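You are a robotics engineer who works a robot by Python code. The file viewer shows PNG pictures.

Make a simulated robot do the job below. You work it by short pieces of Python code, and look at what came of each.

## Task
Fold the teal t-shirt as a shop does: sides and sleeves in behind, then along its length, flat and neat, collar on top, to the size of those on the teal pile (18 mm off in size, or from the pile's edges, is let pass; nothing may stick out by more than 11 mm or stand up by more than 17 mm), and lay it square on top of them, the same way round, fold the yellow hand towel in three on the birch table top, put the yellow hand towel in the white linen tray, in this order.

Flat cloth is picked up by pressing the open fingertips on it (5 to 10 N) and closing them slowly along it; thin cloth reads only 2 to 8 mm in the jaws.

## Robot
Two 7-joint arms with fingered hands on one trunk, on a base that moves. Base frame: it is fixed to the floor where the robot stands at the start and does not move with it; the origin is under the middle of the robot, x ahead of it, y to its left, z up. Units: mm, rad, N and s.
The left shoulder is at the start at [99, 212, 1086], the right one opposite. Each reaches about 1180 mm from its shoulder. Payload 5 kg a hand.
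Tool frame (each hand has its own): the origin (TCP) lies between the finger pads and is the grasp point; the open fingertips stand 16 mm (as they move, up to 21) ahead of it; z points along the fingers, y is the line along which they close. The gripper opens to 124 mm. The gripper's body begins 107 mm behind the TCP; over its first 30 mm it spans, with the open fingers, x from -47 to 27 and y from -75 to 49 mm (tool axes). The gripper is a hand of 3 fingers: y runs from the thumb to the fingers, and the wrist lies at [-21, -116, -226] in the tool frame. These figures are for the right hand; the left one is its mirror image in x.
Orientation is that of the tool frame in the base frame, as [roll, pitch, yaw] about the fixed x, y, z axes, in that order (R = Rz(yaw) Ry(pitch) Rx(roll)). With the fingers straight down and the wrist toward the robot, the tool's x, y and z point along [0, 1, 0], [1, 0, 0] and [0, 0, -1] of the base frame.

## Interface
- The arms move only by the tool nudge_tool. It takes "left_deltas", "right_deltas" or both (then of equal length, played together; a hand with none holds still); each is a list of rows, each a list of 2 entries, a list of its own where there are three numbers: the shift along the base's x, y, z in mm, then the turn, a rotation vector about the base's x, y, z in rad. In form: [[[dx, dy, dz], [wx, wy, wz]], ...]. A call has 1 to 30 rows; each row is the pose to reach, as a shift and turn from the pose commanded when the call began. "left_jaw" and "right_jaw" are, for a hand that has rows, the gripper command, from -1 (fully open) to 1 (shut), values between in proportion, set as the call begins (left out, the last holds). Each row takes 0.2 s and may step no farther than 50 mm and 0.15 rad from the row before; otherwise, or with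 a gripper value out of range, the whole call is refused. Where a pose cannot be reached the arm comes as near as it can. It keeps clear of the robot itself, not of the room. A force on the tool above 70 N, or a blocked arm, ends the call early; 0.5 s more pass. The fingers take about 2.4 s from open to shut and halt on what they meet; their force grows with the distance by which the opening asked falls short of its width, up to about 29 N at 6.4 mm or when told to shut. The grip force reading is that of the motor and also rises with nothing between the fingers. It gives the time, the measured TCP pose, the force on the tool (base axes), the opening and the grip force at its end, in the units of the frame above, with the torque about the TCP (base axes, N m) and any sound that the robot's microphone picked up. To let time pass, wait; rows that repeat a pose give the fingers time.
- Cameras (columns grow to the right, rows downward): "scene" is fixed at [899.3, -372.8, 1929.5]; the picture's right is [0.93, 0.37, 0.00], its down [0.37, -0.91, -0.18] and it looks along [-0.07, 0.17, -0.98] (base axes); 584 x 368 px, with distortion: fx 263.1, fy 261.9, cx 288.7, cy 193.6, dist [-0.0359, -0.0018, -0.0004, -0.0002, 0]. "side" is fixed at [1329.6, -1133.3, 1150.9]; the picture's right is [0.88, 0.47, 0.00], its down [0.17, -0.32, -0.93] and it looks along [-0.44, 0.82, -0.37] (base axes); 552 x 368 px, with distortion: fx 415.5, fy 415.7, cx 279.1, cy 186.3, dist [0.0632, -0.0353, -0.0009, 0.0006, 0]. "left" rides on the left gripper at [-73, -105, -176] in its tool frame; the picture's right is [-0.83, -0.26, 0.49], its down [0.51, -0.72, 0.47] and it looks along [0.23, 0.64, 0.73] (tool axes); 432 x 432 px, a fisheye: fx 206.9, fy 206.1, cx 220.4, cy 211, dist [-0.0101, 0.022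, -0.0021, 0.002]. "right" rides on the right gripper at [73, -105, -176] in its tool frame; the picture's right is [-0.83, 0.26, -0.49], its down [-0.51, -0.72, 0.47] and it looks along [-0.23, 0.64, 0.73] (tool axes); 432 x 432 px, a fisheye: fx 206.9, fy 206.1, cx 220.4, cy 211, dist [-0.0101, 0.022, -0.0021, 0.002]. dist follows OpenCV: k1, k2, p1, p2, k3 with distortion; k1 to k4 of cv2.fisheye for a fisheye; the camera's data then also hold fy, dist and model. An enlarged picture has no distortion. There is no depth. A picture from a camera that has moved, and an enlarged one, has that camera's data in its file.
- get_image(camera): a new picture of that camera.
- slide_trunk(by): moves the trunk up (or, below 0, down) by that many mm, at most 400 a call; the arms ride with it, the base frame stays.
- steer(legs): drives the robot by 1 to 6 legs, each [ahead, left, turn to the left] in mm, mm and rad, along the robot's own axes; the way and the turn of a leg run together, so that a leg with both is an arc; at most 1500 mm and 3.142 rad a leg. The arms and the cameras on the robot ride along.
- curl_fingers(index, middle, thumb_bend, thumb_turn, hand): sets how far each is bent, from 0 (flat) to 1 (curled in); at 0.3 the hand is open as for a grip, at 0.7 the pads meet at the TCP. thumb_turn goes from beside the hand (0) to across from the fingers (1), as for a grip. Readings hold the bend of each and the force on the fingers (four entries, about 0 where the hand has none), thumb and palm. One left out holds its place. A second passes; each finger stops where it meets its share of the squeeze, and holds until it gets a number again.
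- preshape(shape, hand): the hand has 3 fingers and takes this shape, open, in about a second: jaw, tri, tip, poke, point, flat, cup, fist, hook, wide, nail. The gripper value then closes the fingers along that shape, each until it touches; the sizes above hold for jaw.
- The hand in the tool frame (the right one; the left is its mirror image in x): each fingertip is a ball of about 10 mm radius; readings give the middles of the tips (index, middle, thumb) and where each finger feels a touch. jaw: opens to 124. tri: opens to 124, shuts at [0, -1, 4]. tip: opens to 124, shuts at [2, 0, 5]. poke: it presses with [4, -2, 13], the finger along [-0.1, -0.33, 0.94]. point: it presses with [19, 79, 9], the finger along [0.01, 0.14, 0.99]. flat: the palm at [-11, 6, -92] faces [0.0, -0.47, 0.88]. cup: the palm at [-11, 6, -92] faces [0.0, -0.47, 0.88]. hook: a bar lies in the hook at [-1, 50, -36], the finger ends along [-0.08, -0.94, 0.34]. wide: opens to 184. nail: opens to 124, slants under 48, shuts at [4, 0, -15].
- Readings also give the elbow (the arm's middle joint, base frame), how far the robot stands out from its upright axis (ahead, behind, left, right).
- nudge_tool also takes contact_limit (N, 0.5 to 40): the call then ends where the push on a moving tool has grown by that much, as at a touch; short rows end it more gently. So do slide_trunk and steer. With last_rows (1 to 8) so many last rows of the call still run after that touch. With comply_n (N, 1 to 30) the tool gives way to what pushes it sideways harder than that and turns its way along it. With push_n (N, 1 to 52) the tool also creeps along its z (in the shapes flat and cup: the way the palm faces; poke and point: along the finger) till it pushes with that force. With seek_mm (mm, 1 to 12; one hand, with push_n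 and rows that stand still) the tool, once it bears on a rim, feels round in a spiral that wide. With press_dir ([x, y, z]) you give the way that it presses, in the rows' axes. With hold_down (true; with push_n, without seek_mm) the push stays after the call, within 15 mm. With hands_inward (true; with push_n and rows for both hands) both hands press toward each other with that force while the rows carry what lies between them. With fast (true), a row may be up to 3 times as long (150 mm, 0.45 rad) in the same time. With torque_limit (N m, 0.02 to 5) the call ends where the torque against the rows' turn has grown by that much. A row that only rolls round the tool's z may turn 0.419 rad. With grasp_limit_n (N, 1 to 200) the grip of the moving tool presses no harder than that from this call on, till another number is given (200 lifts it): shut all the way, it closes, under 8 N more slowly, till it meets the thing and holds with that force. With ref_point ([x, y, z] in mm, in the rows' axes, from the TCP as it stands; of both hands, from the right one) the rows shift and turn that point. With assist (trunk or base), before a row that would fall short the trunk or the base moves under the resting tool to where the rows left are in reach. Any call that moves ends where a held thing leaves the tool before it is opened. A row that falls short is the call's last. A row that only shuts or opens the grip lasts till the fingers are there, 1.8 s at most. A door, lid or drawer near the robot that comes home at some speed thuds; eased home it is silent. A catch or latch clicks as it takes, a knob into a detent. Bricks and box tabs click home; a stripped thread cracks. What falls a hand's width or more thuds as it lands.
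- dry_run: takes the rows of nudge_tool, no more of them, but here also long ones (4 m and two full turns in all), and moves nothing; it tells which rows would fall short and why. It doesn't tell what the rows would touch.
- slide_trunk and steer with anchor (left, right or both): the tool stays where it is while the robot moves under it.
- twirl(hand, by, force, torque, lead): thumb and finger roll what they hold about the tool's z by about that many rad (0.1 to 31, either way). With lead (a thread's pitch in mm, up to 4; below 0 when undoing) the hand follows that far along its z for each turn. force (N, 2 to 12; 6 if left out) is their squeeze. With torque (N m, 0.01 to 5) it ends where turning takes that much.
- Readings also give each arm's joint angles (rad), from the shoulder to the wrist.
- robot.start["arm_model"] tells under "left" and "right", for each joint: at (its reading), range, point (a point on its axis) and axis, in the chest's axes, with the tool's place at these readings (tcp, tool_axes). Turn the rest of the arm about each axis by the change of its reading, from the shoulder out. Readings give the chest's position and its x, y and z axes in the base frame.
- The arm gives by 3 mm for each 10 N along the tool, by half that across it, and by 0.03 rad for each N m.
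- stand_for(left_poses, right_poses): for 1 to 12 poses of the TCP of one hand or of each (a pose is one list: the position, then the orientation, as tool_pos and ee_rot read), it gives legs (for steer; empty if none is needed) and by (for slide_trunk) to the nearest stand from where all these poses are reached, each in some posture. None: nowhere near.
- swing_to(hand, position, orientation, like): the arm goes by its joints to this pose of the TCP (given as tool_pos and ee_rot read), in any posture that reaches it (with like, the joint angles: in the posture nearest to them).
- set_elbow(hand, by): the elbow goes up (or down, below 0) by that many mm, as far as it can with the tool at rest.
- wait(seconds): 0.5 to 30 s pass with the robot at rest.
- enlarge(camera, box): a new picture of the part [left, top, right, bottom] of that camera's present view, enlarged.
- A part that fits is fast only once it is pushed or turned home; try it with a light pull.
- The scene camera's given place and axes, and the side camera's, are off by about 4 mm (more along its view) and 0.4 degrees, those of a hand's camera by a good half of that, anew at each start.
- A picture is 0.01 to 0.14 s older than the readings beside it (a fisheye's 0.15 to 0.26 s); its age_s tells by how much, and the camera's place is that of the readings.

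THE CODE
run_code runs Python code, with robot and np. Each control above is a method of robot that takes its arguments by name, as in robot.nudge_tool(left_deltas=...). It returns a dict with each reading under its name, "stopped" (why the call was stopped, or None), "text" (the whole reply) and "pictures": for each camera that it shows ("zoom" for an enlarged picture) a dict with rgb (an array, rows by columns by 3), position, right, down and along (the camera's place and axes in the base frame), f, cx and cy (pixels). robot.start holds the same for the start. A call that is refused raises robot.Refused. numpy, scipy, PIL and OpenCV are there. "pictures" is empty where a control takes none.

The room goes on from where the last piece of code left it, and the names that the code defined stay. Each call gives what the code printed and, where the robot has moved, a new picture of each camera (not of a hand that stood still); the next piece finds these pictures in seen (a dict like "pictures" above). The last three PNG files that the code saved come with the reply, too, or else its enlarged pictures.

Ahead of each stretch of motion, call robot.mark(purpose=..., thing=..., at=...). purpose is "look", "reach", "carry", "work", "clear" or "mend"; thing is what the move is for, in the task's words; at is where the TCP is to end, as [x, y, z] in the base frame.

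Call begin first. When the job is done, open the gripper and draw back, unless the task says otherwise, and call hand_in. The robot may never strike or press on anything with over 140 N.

Request:
begin()

```text
The code runs in /workdir/runs/start0.
clock: 0.0
left_tool_pos: [779.7, 216.6, 1014.9]
left_ee_rot: [-3.141, 0.0, 1.571]
left_force: [0.6, -0.2, -0.1]
left_wrist_torque: [0.01, 0.0, 0.01]
left_gripper_width: 123.4
left_gripper_force: 0.1
left_shape: jaw
left_bend: [0.3, 0.3, 0.3, 0.97]
left_finger forces: [0.0, 0.1, 0.0, 0.0, 0.0, 0.1]
left_fingertips: [[-8.9, 70.9, 3.7], [16.3, 71.7, 5.6], [0.4, -71.2, 1.7]]
left_joint angles: [1.663, 0.552, -0.422, 1.922, 0.714, -1.99, 0.59]
left_elbow: [471.7, 452.7, 903.4]
right_tool_pos: [590.0, -364.0, 1034.3]
right_ee_rot: [3.142, 0.0, 1.571]
right_force: [0.3, 0.2, 0.3]
right_wrist_torque: [0.03, -0.03, 0.01]
right_gripper_width: 123.6
right_gripper_force: 0.0
right_shape: jaw
right_bend: [0.3, 0.3, 0.3, 0.97]
right_finger forces: [0.0, 0.0, 0.0, 0.0, 0.1, 0.0]
right_fingertips: [[9.3, 71.4, 4.2], [-15.6, 72.1, 5.0], [0.1, -71.7, 1.9]]
right_joint angles: [0.71, 2.004, 0.147, 2.285, 1.562, -0.99, 0.873]
right_elbow: [117.4, -644.6, 1293.7]
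trunk travel left (down, up): [-275.0, 288.0]
robot x, y, heading: [-3.3, 0.9, -0.004]
stands out: [876.0, 297.0, 542.0, 740.0]
chest position: [82.3, 0.4, 1098.0]
chest axes: [[0.8074, 0.0, -0.59], [0.0, 1.0, 0.0], [0.59, 0.0, 0.8074]]
at 0 s; pictures: scene, right, left, side
```

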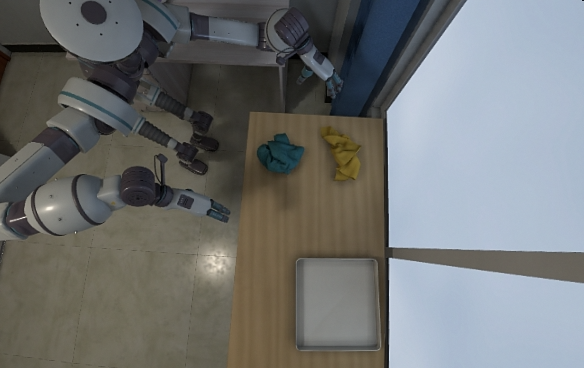

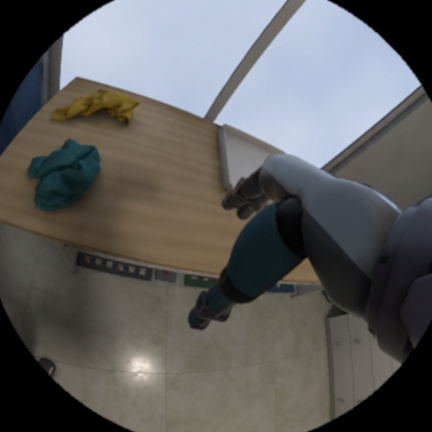

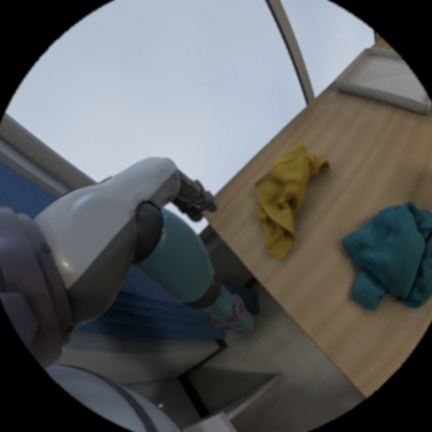

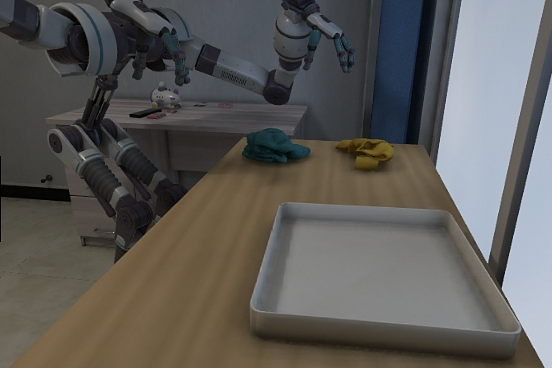

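```python
import numpy as np, cv2
from PIL import Image
print(robot.start.keys())
for k,v in robot.start['pictures'].items():
    print(k,{a:b for a,b in v.items() if a!='rgb'})
print(robot.start['arm_model'])
def save(p,name,s=1):
    im=Image.fromarray(np.asarray(p['rgb']).astype(np.uint8))
    if s!=1: im=im.resize((int(im.width*s),int(im.height*s)),Image.LANCZOS)
    im.save(name)
save(robot.start['pictures']['scene'],'a.png',2.5)
save(robot.start['pictures']['right'],'b.png',2.5)
save(robot.start['pictures']['left'],'c.png',2.5)
```

```text
dict_keys(['stopped', 'text', 'clock', 'left_tool_pos', 'left_ee_rot', 'left_force', 'left_wrist_torque', 'left_gripper_width', 'left_gripper_force', 'left_shape', 'left_bend', 'left_finger forces', 'left_fingertips', 'left_joint angles', 'left_elbow', 'right_tool_pos', 'right_ee_rot', 'right_force', 'right_wrist_torque', 'right_gripper_width', 'right_gripper_force', 'right_shape', 'right_bend', 'right_finger forces', 'right_fingertips', 'right_joint angles', 'right_elbow', 'trunk travel left (down, up)', 'robot x, y, heading', 'stands out', 'chest position', 'chest axes', 'pictures', 'arm_model'])
scene {'position': array([ 899.3, -372.8, 1929.5]), 'right': array([0.928 , 0.3727, 0.    ]), 'down': array([ 0.3662, -0.912 , -0.1848]), 'along': array([-0.0689,  0.1715, -0.9828]), 'f': 263.1, 'cx': 288.7, 'cy': 193.6, 'fy': 261.9, 'dist': array([-0.0359, -0.0018, -0.0004, -0.0002,  0.    ]), 'model': 'radial', 'age_s': 0.072}
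right {'position': array([ 487.4, -289.8, 1209.7]), 'right': array([ 0.2615, -0.8301,  0.4925]), 'down': array([-0.7214, -0.5071, -0.4717]), 'along': array([ 0.6413, -0.2319, -0.7314]), 'f': 206.9, 'cx': 220.4, 'cy': 211.0, 'fy': 206.1, 'dist': array([-0.0101,  0.022 , -0.0021,  0.002 ]), 'model': 'fisheye', 'age_s': 0.255}
left {'position': array([ 676.7,  144.9, 1189.8]), 'right': array([-0.2611, -0.8302, -0.4924]), 'down': array([-0.7217,  0.5068, -0.4715]), 'along': array([ 0.6411,  0.2323, -0.7315]), 'f': 206.9, 'cx': 220.4, 'cy': 211.0, 'fy': 206.1, 'dist': array([-0.0101,  0.022 , -0.0021,  0.002 ]), 'model': 'fisheye', 'age_s': 0.161}
side {'position': array([ 1329.6, -1133.3,  1150.9]), 'right': array([0.8814, 0.4724, 0.    ]), 'down': array([ 0.1726, -0.3221, -0.9308]), 'along': array([-0.4398,  0.8204, -0.3654]), 'f': 415.5, 'cx': 279.1, 'cy': 186.3, 'fy': 415.7, 'dist': array([ 0.0632, -0.0353, -0.0009,  0.0006,  0.    ]), 'model': 'radial', 'age_s': 0.109}
{'left': {'at': [1.664, 0.55152, -0.42307, 1.92161, 0.71314, -1.99037, 0.59079], 'range': [[-1.15192, 2.96706], [-0.40143, 2.56563], [-2.56563, 2.56563], [0.03491, 2.51327], [-2.86234, 2.86234], [-2.00713, 2.00713], [-3.00197, 3.00197]], 'point': [[20.0, 127.9, 0.0], [20.0, 211.7, 0.0], [141.7, 286.9, 11.4], [430.3, 449.8, 71.2], [436.5, 391.3, 204.7], [385.5, 238.6, 458.1], [438.1, 238.6, 442.2]], 'axis': [[0.0, -1.0, 0.0], [-0.0931, 0.0, 0.9957], [-0.848, -0.524, -0.0793], [0.5139, -0.7766, -0.3644], [0.1699, 0.5085, -0.8441], [-0.1614, -0.8307, -0.5329], [-0.957, 0.0, 0.29]], 'slides': [False, False, False, False, False, False, False], 'tcp': [612.0, 217.3, 344.3], 'tool_axes': [[-0.0001, 1.0, -0.0002], [0.8075, 0.0002, 0.5898], [0.5898, -0.0001, -0.8075]]}, 'right': {'at': [0.7107, 2.00381, 0.14608, 2.28481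, 1.56242, -0.98978, 0.87301], 'range': [[-1.15192, 2.96706], [-0.40143, 2.56563], [-2.56563, 2.56563], [0.03491, 2.51327], [-2.86234, 2.86234], [-2.00713, 2.00713], [-3.00197, 3.00197]], 'point': [[20.0, -128.0, 0.0], [20.0, -211.7, 0.0], [-19.3, -342.0, 45.6], [-87.1, -643.8, 178.9], [17.3, -576.5, 255.3], [221.7, -384.1, 361.9], [274.3, -384.1, 346.0]], 'axis': [[0.0, -1.0, 0.0], [-0.7579, 0.0, -0.6523], [-0.2737, -0.9077, 0.318], [-0.6961, 0.4151, 0.5857], [0.6808, 0.6406, 0.3551], [0.2219, -0.6425, 0.7335], [0.9572, 0.0001, -0.2896]], 'slides': [False, False, False, False, False, False, False], 'tcp': [448.3, -362.7, 248.2], 'tool_axes': [[-0.0001, 1.0, 0.0], [0.8073, 0.0, 0.5902], [0.5902, 0.0, -0.8073]]}}
at 0 s; pictures: a.png, b.png, c.png
```

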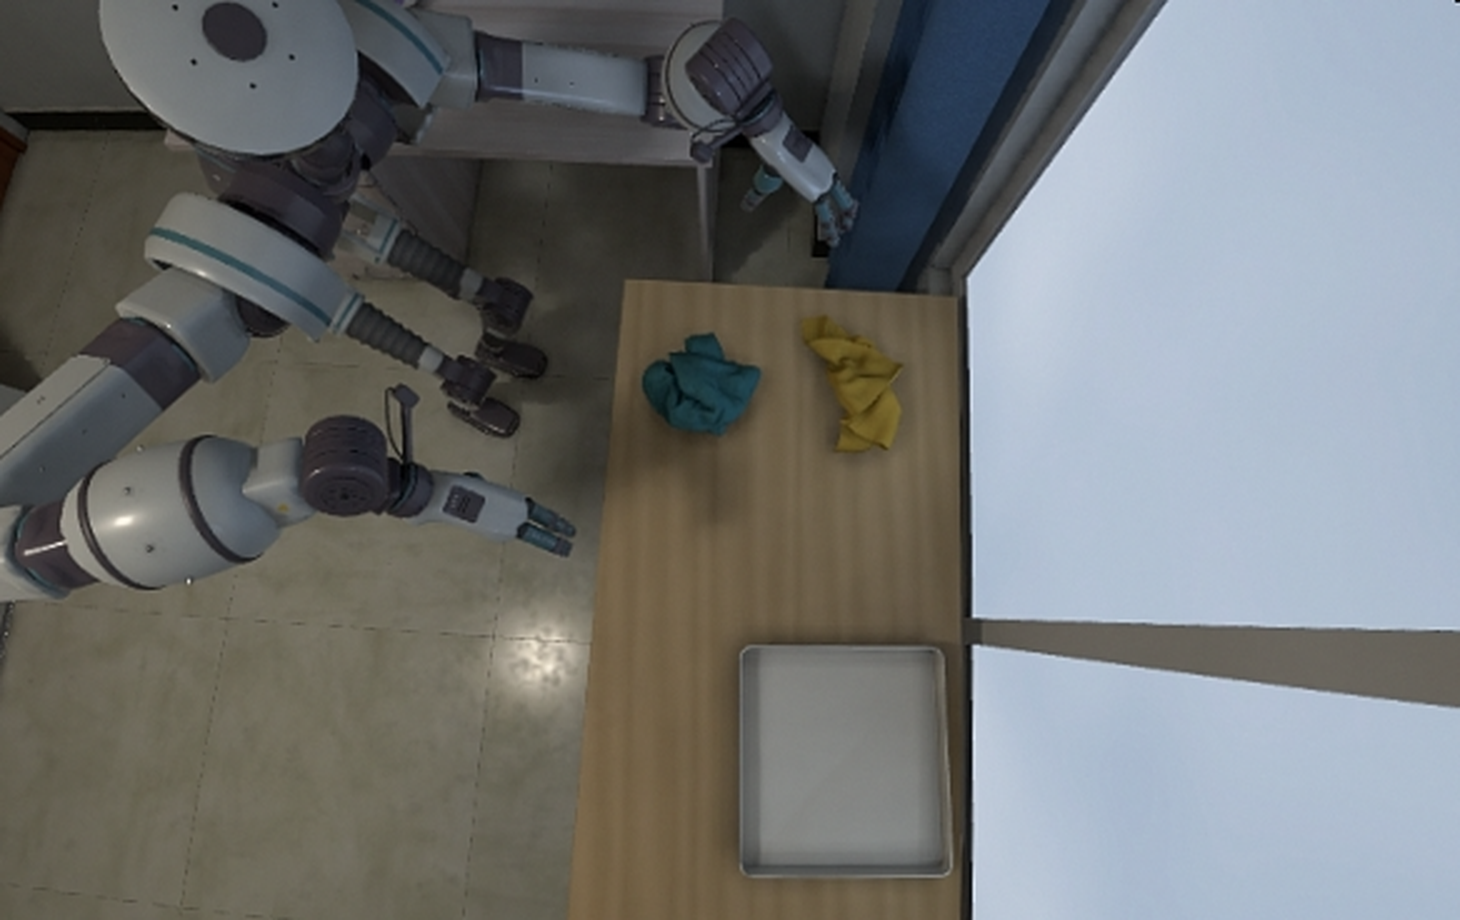

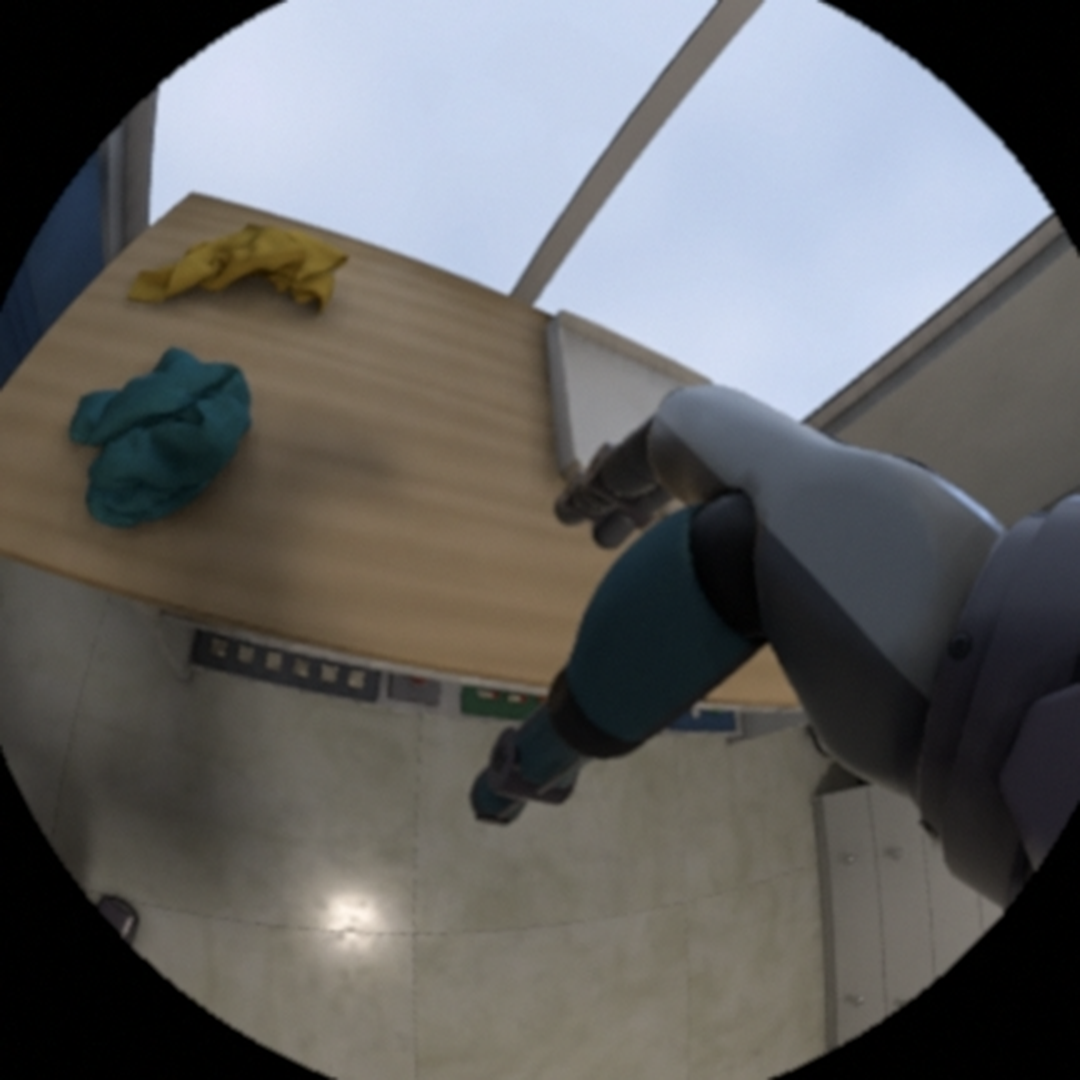

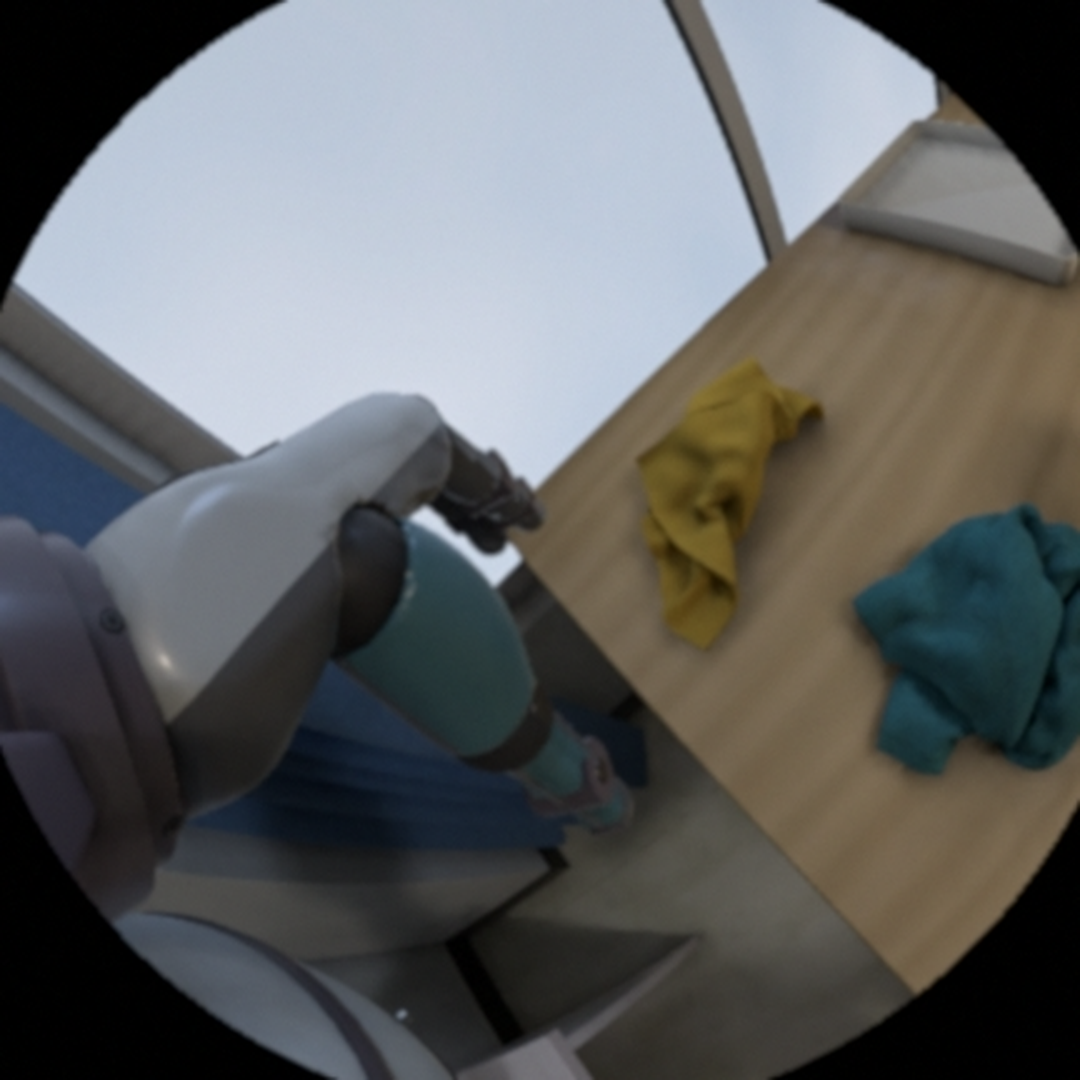

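```python
def ray(p,u,v):
    f=p['f']; fy=p.get('fy',f); m=p.get('model',None)
    K=np.array([[f,0,p['cx']],[0,fy,p['cy']],[0,0,1.]])
    pt=np.array([[[u,v]]],float)
    if m=='fisheye':
        xd=(u-p['cx'])/f; yd=(v-p['cy'])/fy; td=np.hypot(xd,yd); k=p['dist']; t=td
        for _ in range(30):
            t=t-(t*(1+k[0]*t**2+k[1]*t**4+k[2]*t**6+k[3]*t**8)-td)/(1+3*k[0]*t**2+5*k[1]*t**4+7*k[2]*t**6+9*k[3]*t**8)
        s=np.sin(t)/max(td,1e-9); d=np.array([xd*s,yd*s,np.cos(t)])
    elif m=='radial':
        q=cv2.undistortPoints(pt,K,np.array(p['dist'],float))[0,0]; d=np.array([q[0],q[1],1.])
    else:
        d=np.array([(u-p['cx'])/f,(v-p['cy'])/fy,1.])
    w=d[0]*np.array(p['right'])+d[1]*np.array(p['down'])+d[2]*np.array(p['along'])
    return np.array(p['position'],float), w/np.linalg.norm(w)
def onz(p,u,v,z):
    o,d=ray(p,u,v); return o+d*(z-o[2])/d[2]
def proj(p,P):
    P=np.atleast_2d(np.asarray(P,float))-np.array(p['position'])
    X=P@np.array(p['right']);Y=P@np.array(p['down']);Z=P@np.array(p['along'])
    f=p['f']; fy=p.get('fy',f); m=p.get('model',None)
    if m=='fisheye':
        r=np.hypot(X,Y); t=np.arctan2(r,Z); k=p['dist']
        td=t*(1+k[0]*t**2+k[1]*t**4+k[2]*t**6+k[3]*t**8); x=X/np.maximum(r,1e-9)*td; y=Y/np.maximum(r,1e-9)*td
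    else:
        x=X/Z;y=Y/Z
        if m=='radial':
            k1,k2,p1,p2,k3=p['dist']; r2=x*x+y*y; c=1+k1*r2+k2*r2**2+k3*r2**3
            x,y=x*c+2*p1*x*y+p2*(r2+2*x*x), y*c+p1*(r2+2*y*y)+2*p2*x*y
    return np.stack([x*f+p['cx'],y*fy+p['cy']],1)
def tri(obs):
    A=np.zeros((3,3));b=np.zeros(3);rs=[]
    for p,u,v in obs:
        o,d=ray(p,u,v);M=np.eye(3)-np.outer(d,d);A+=M;b+=M@o;rs.append((o,M))
    X=np.linalg.solve(A,b);return X,[round(float(np.linalg.norm(M@(X-o))),1) for o,M in rs]
S=robot.start['pictures']
np.set_printoptions(precision=1,suppress=True)
print('near-left corner',tri([(S['scene'],250,112),(S['side'],243,138.5)]))
print('far-left corner',tri([(S['scene'],383,118.5),(S['side'],426,145),(S['right'],77,77)]))
z=robot.enlarge(camera='side',box=[0,0,330,220]);save(z['pictures']['zoom'],'a.png',2)
print(z['pictures']['zoom']['rgb'].shape,{a:b for a,b in z['pictures']['zoom'].items() if a!='rgb'})
z=robot.enlarge(camera='left',box=[330,10,432,130]);save(z['pictures']['zoom'],'b.png',1.5)
z=robot.enlarge(camera='right',box=[230,220,432,432]);save(z['pictures']['zoom'],'c.png',1.5)
```

```text
near-left corner (array([490.8, 141.4, 747.1]), [1.4, 1.4])
far-left corner (array([1109.4,  348.6,  750.4]), [6.5, 5.2, 3.2])
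(372, 552, 3) {'position': array([ 1329.6, -1133.3,  1150.9]), 'right': array([0.9, 0.5, 0. ]), 'down': array([ 0.2, -0.3, -0.9]), 'along': array([-0.4,  0.8, -0.4]), 'f': 706.8, 'cx': 465.4, 'cy': 313.7, 'age_s': 0.109}
at 0 s; pictures: a.png, b.png, c.png
```

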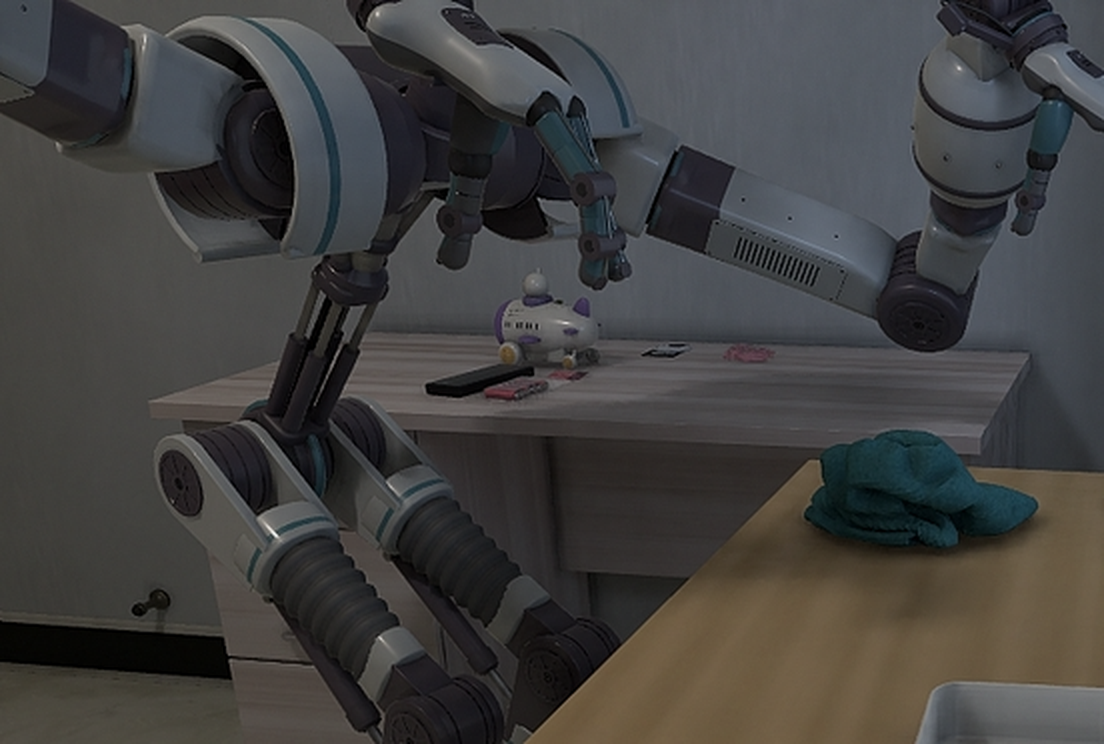

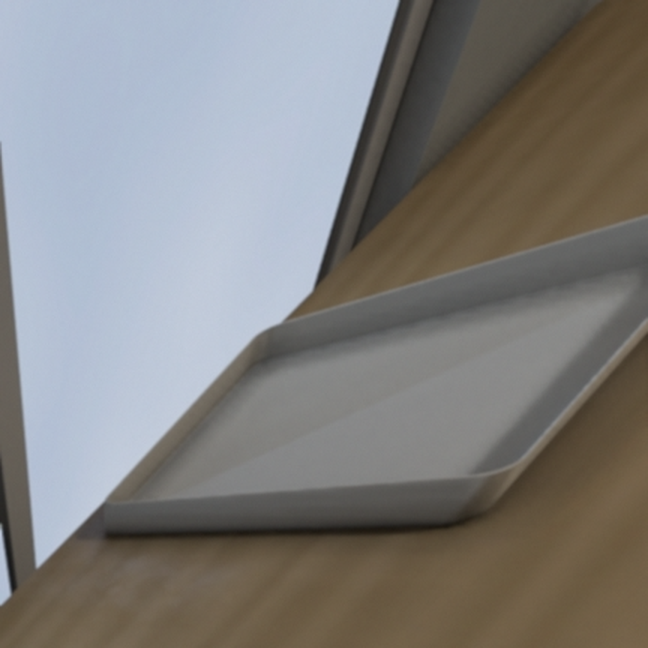

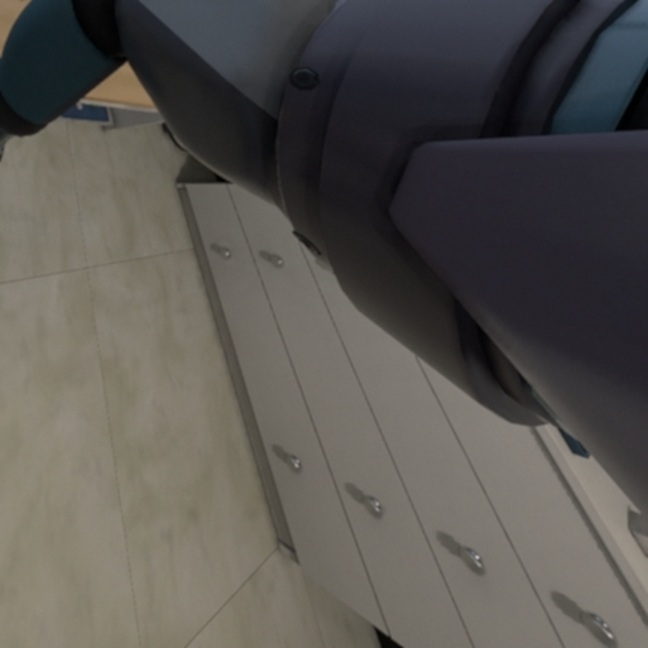

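```python
np.set_printoptions(precision=3,suppress=True)
z=robot.enlarge(camera='right',box=[360,300,432,400]);save(z['pictures']['zoom'],'a.png',2)
z=robot.enlarge(camera='scene',box=[245,110,385,200]);save(z['pictures']['zoom'],'b.png',2.5)
z=robot.enlarge(camera='right',box=[20,125,120,225]);save(z['pictures']['zoom'],'c.png',2)
```

```text
at 0 s; pictures: a.png, b.png, c.png
```

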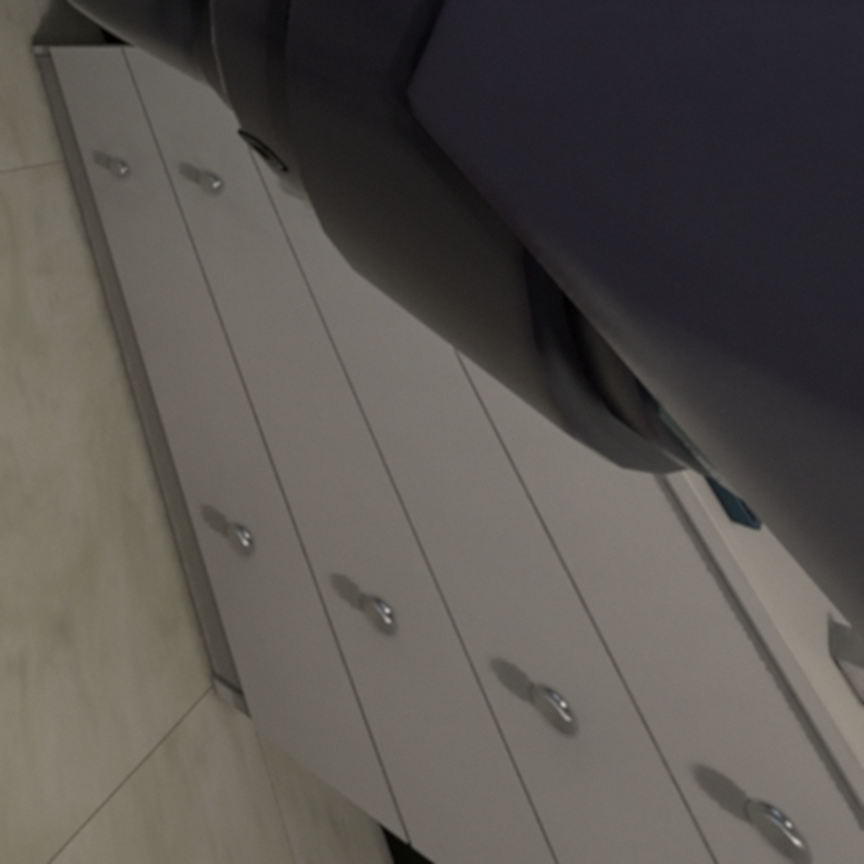

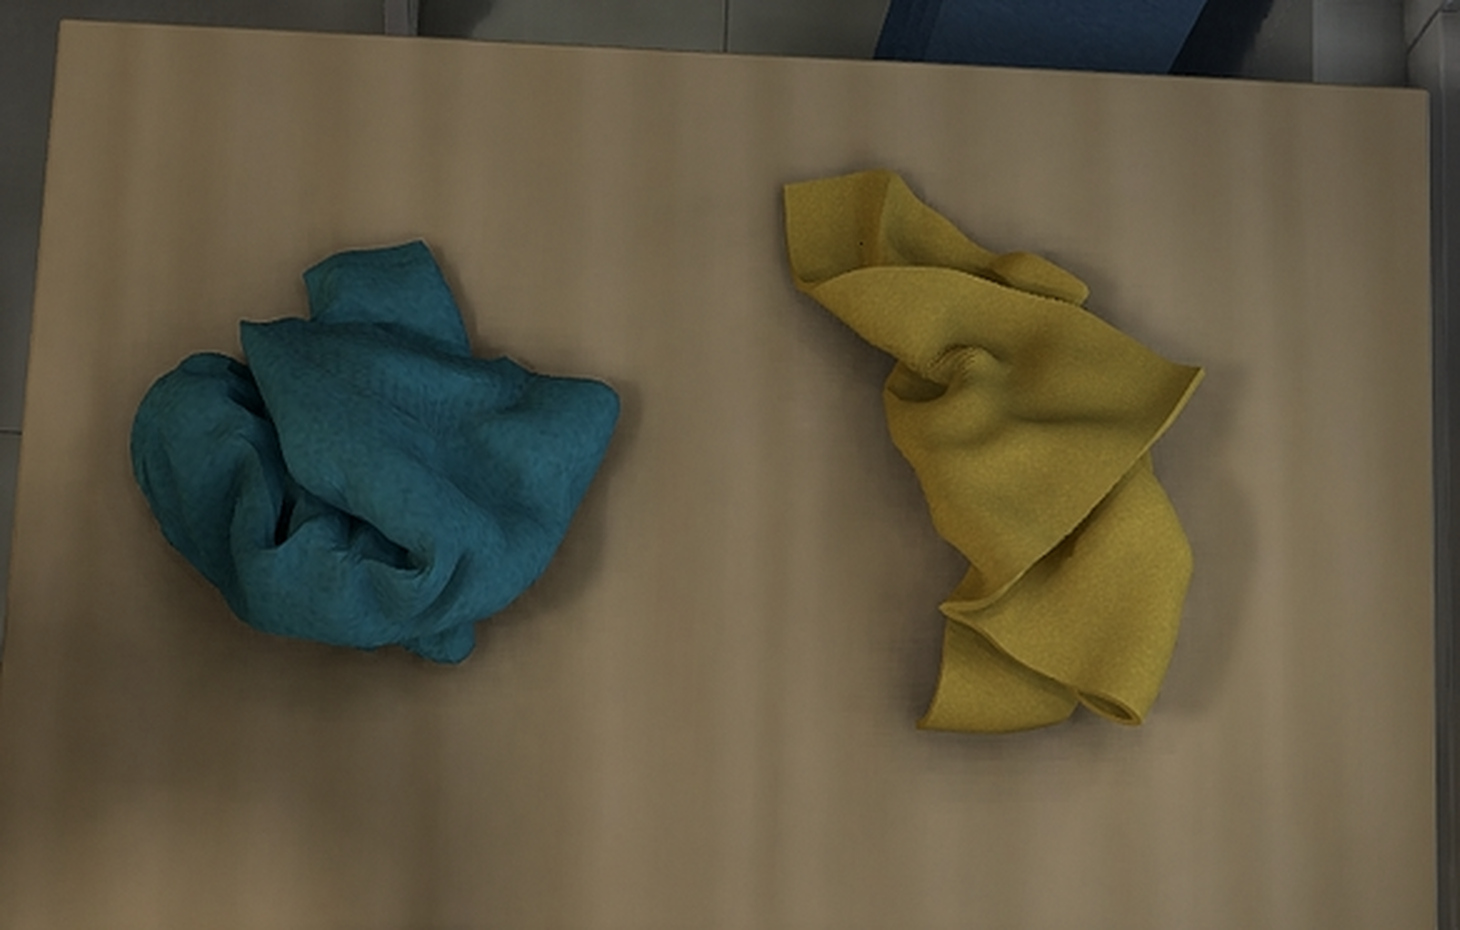

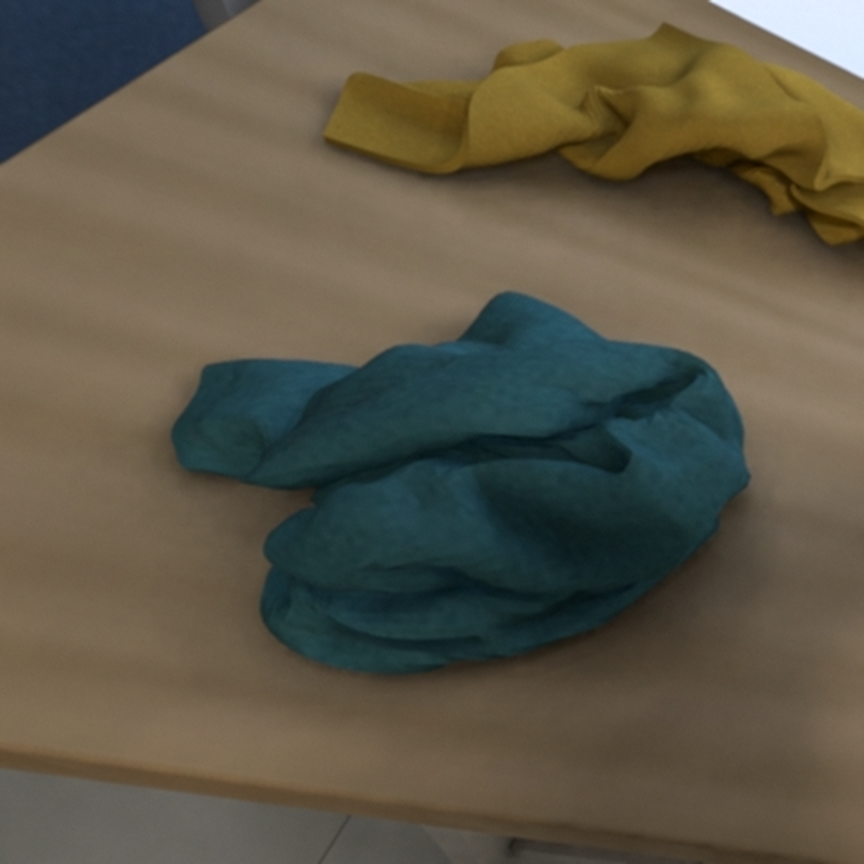

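```python
np.set_printoptions(precision=1,suppress=True)
ZT=749
sc=S['scene']
for n,(u,v) in dict(nl=(250,112),fl=(383,118.5),near_end=(227.5,367),far=(387.5,250),far2=(388.5,367)).items(): print(n,onz(sc,u,v,ZT))
for n,(u,v) in dict(t1=(296.5,258.5),t2=(378,259),t3=(380.5,350),t4=(296,350)).items(): print(n,onz(sc,u,v,ZT+35))
R=S['right']
print('dresser floor corners',onz(R,815/2.5,795/2.5,0),onz(R,832/2.5,1045/2.5,0))
print('table edge',onz(R,800/2.5,706/2.5,ZT),onz(R,0,552/2.5,ZT))
# perspective re-projection of the fisheye
def persp(p,look,up=(0,0,1),f=400,W=900,H=900):
    a=np.array(look,float)-p['position'];a/=np.linalg.norm(a)
    r=np.cross(a,up);r/=np.linalg.norm(r);d=np.cross(a,r)
    uu,vv=np.meshgrid(np.arange(W)-W/2,np.arange(H)-H/2)
    P=p['position']+1000*(a+uu.reshape(-1,1)/f*r+vv.reshape(-1,1)/f*d)
    q=proj(p,P).reshape(H,W,2).astype(np.float32)
    return cv2.remap(np.asarray(p['rgb']).astype(np.uint8),q[...,0],q[...,1],cv2.INTER_CUBIC)
def ortho(p,z,c,ang,w,h,s=1.):
    # picture up = direction ang ; right = ang-90deg
    e1=np.array([np.cos(ang),np.sin(ang),0]);e2=np.array([np.sin(ang),-np.cos(ang),0])
    W=int(w*s);H=int(h*s)
    uu,vv=np.meshgrid((np.arange(W)-W/2)/s,(np.arange(H)-H/2)/s)
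    P=np.array([c[0],c[1],z])+uu.reshape(-1,1)*e2-vv.reshape(-1,1)*e1
    q=proj(p,P).reshape(H,W,2).astype(np.float32)
    return cv2.remap(np.asarray(p['rgb']).astype(np.uint8),q[...,0],q[...,1],cv2.INTER_CUBIC)
Image.fromarray(ortho(R,0,(500,-700),0,3600,3000,0.33)).save('a.png')
Image.fromarray(ortho(sc,ZT,(500,-200),0,2400,2000,0.5)).save('b.png')
z=robot.enlarge(camera='right',box=[395,330,432,380]);print(z['pictures']['zoom']['along']);save(z['pictures']['zoom'],'c.png',2)
```

```text
nl [490.3 139.9 749. ]
fl [1103.2  350.7  749. ]
near_end [ 855.  -940.6  749. ]
far [1316.6 -240.6  749. ]
far2 [1474.5 -694.7  749. ]
t1 [ 954.6 -421.8  784. ]
t2 [1278.1 -295.4  784. ]
t3 [1405.7 -635.5  784. ]
t4 [1086.7 -760.4  784. ]
dresser floor corners [ 1066.7 -2082.5     0. ] [   43.5 -2437.3     0. ]
table edge [ 843.2 -920.4  749. ] [524.3  42.9 749. ]
[ 0.6 -0.2 -0.7]
at 0 s; pictures: a.png, b.png, c.png
```

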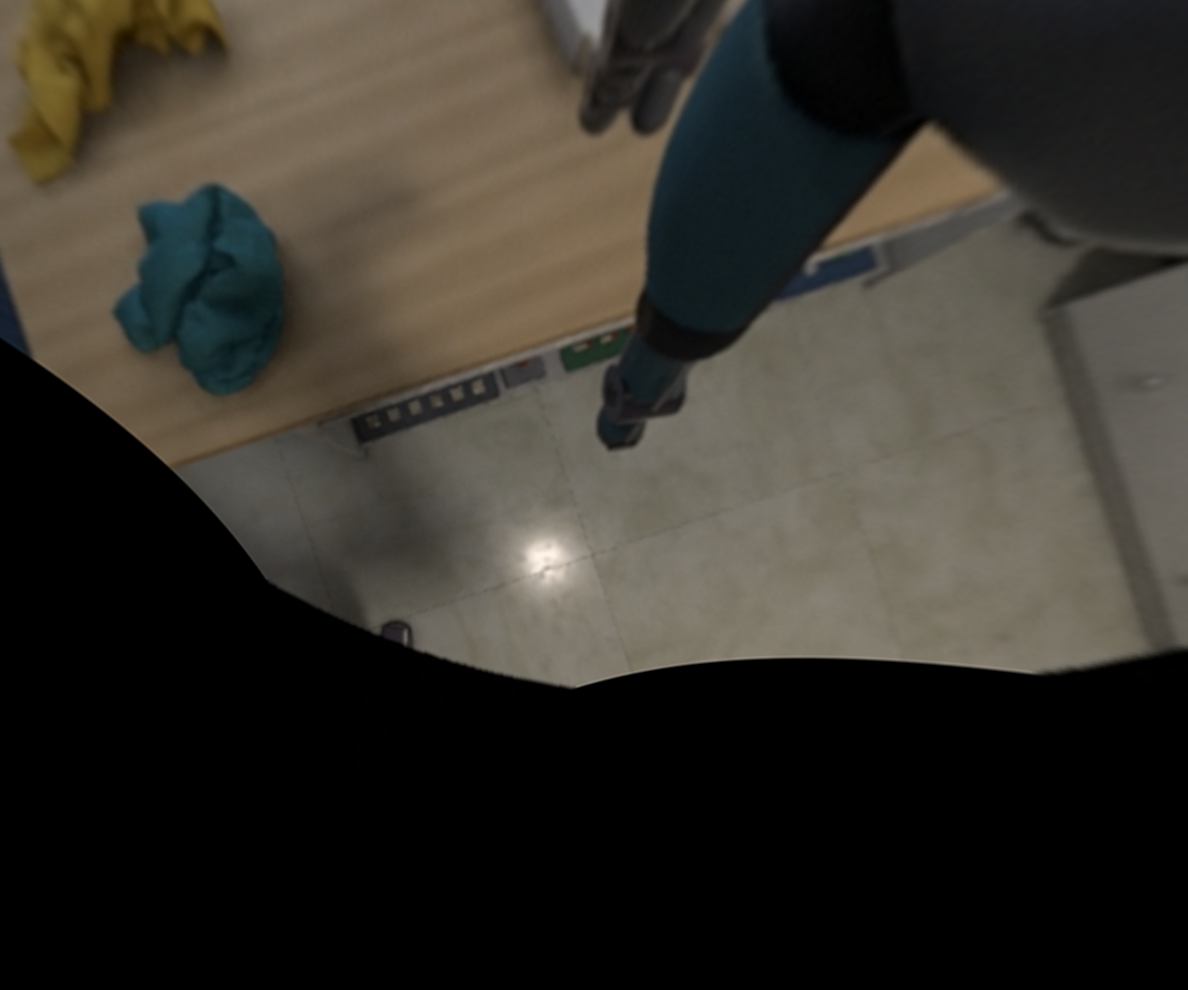

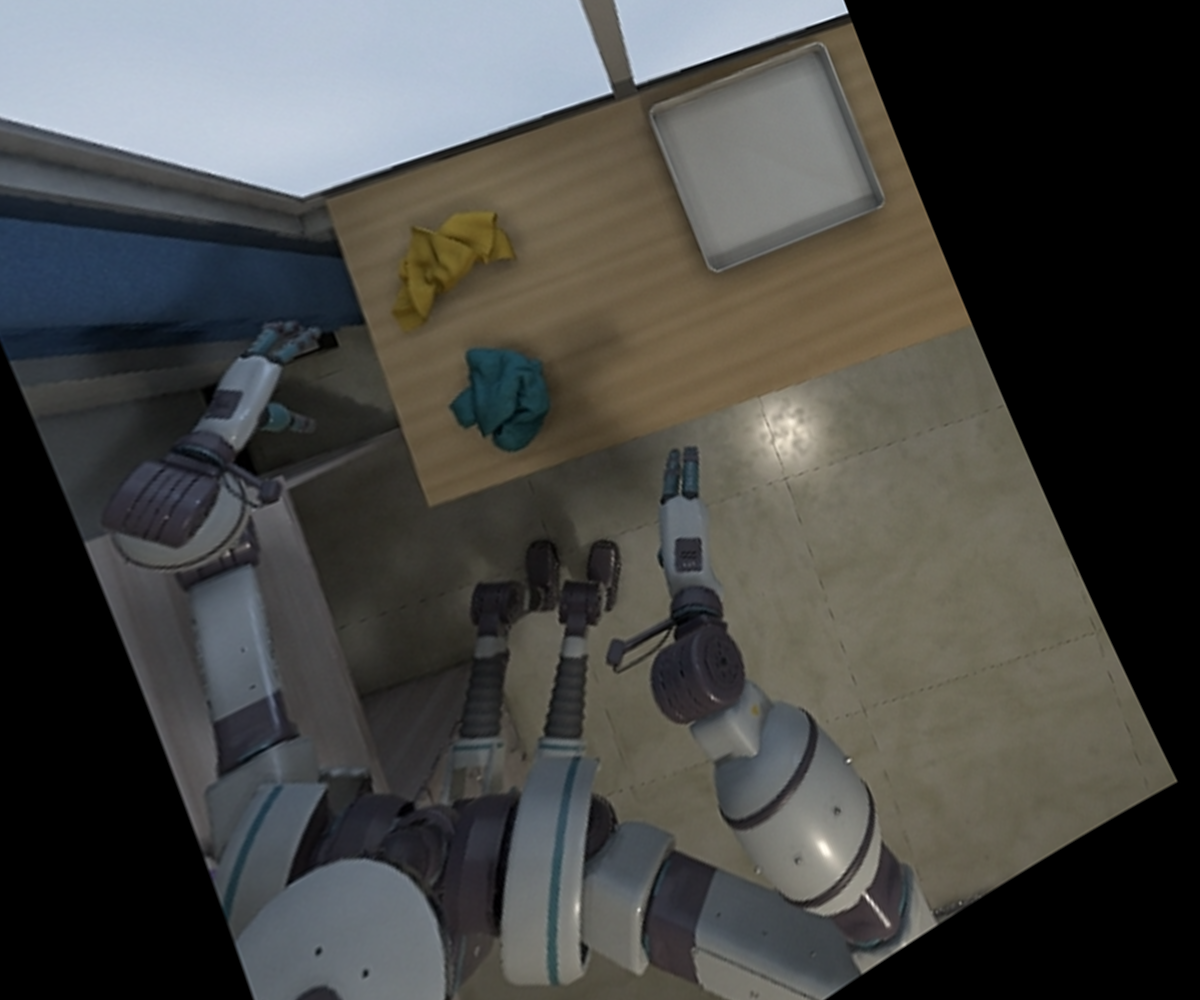

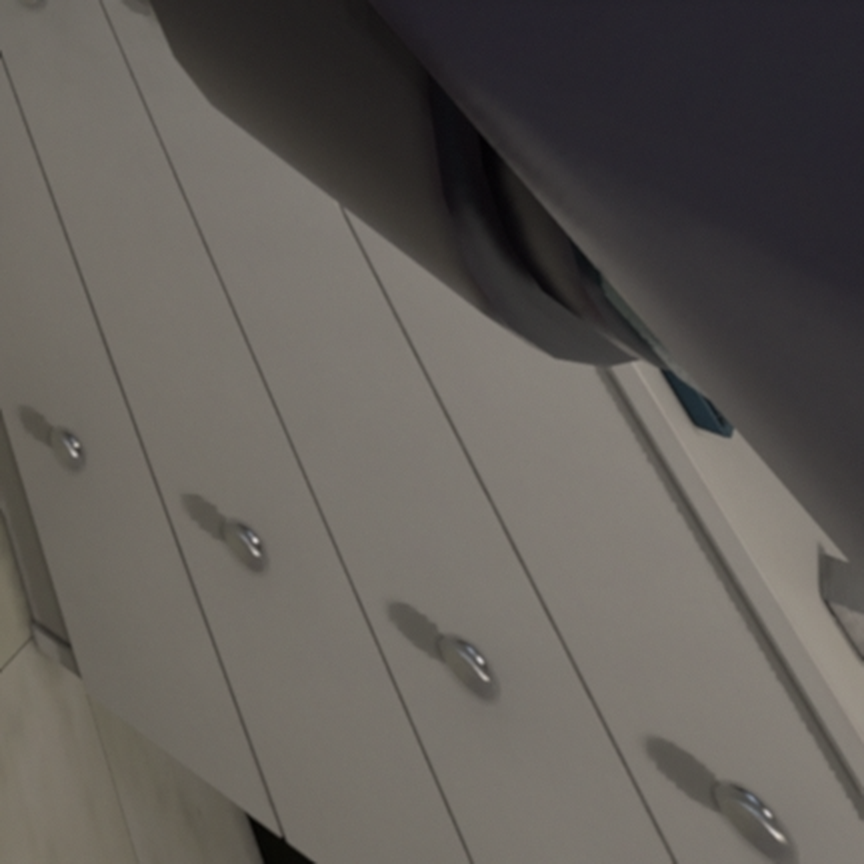

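```python
TH=np.arctan2(855-490.3,139.9+940.6);print(np.degrees(TH))
O=np.array([490.5,140.5,0.]);RT=np.array([[np.cos(TH),-np.sin(TH),0],[np.sin(TH),np.cos(TH),0],[0,0,1]])
def T2B(p): return O+np.asarray(p,float)@RT.T
def B2T(p): return (np.asarray(p,float)-O)@RT
print('robot',B2T([0,0,0]),'dresser',B2T([1066.7,-2082.5,0]),B2T([43.5,-2437.3,0]))
for q in ([954.6,-421.8,784],[1278.1,-295.4,784],[1405.7,-635.5,784],[1086.7,-760.4,784],[1103.2,350.7,749],[1474.5,-694.7,749]): print(B2T(q))
def zoom(cam,box): return robot.enlarge(camera=cam,box=[int(round(b)) for b in box])['pictures']['zoom']
def enh(rgb,g=0.75,gain=1.0):
    a=np.asarray(rgb).astype(float)/255
    return (np.clip((a*gain)**g,0,1)*255).astype(np.uint8)
def sv(rgb,name,s=1,g=0.8,gain=1.2):
    im=Image.fromarray(enh(rgb,g,gain))
    if s!=1: im=im.resize((int(im.width*s),int(im.height*s)),Image.LANCZOS)
    im.save(name)
z1=zoom('scene',[250,128,314,180]);sv(z1['rgb'],'a.png',2.2,gain=1.6);print(z1['rgb'].shape,z1['f'])
z2=zoom('side',[232,118,322,174]);sv(z2['rgb'],'b.png',2.2,gain=1.6);print(z2['rgb'].shape,z2['f'])
z3=zoom('left',[335,195,432,315]);sv(z3['rgb'],'c.png',2.2,gain=1.6);print(z3['rgb'].shape,z3['f'])
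```

```text
18.651026385793113
robot [-509.7   23.7    0. ] dresser [ -165.  -2290.5     0. ] [-1247.9 -2299.5     0. ]
[ 259.9 -681.2  784. ]
[ 606.8 -664.9  784. ]
[  619.  -1027.9   784. ]
[  276.8 -1044.3   784. ]
[647.7   3.2 749. ]
[  665.2 -1106.    749. ]
(372, 584, 3) 1865.4
(372, 552, 3) 2549.2
(432, 432, 3) 356.4
at 0 s; pictures: a.png, b.png, c.png
```

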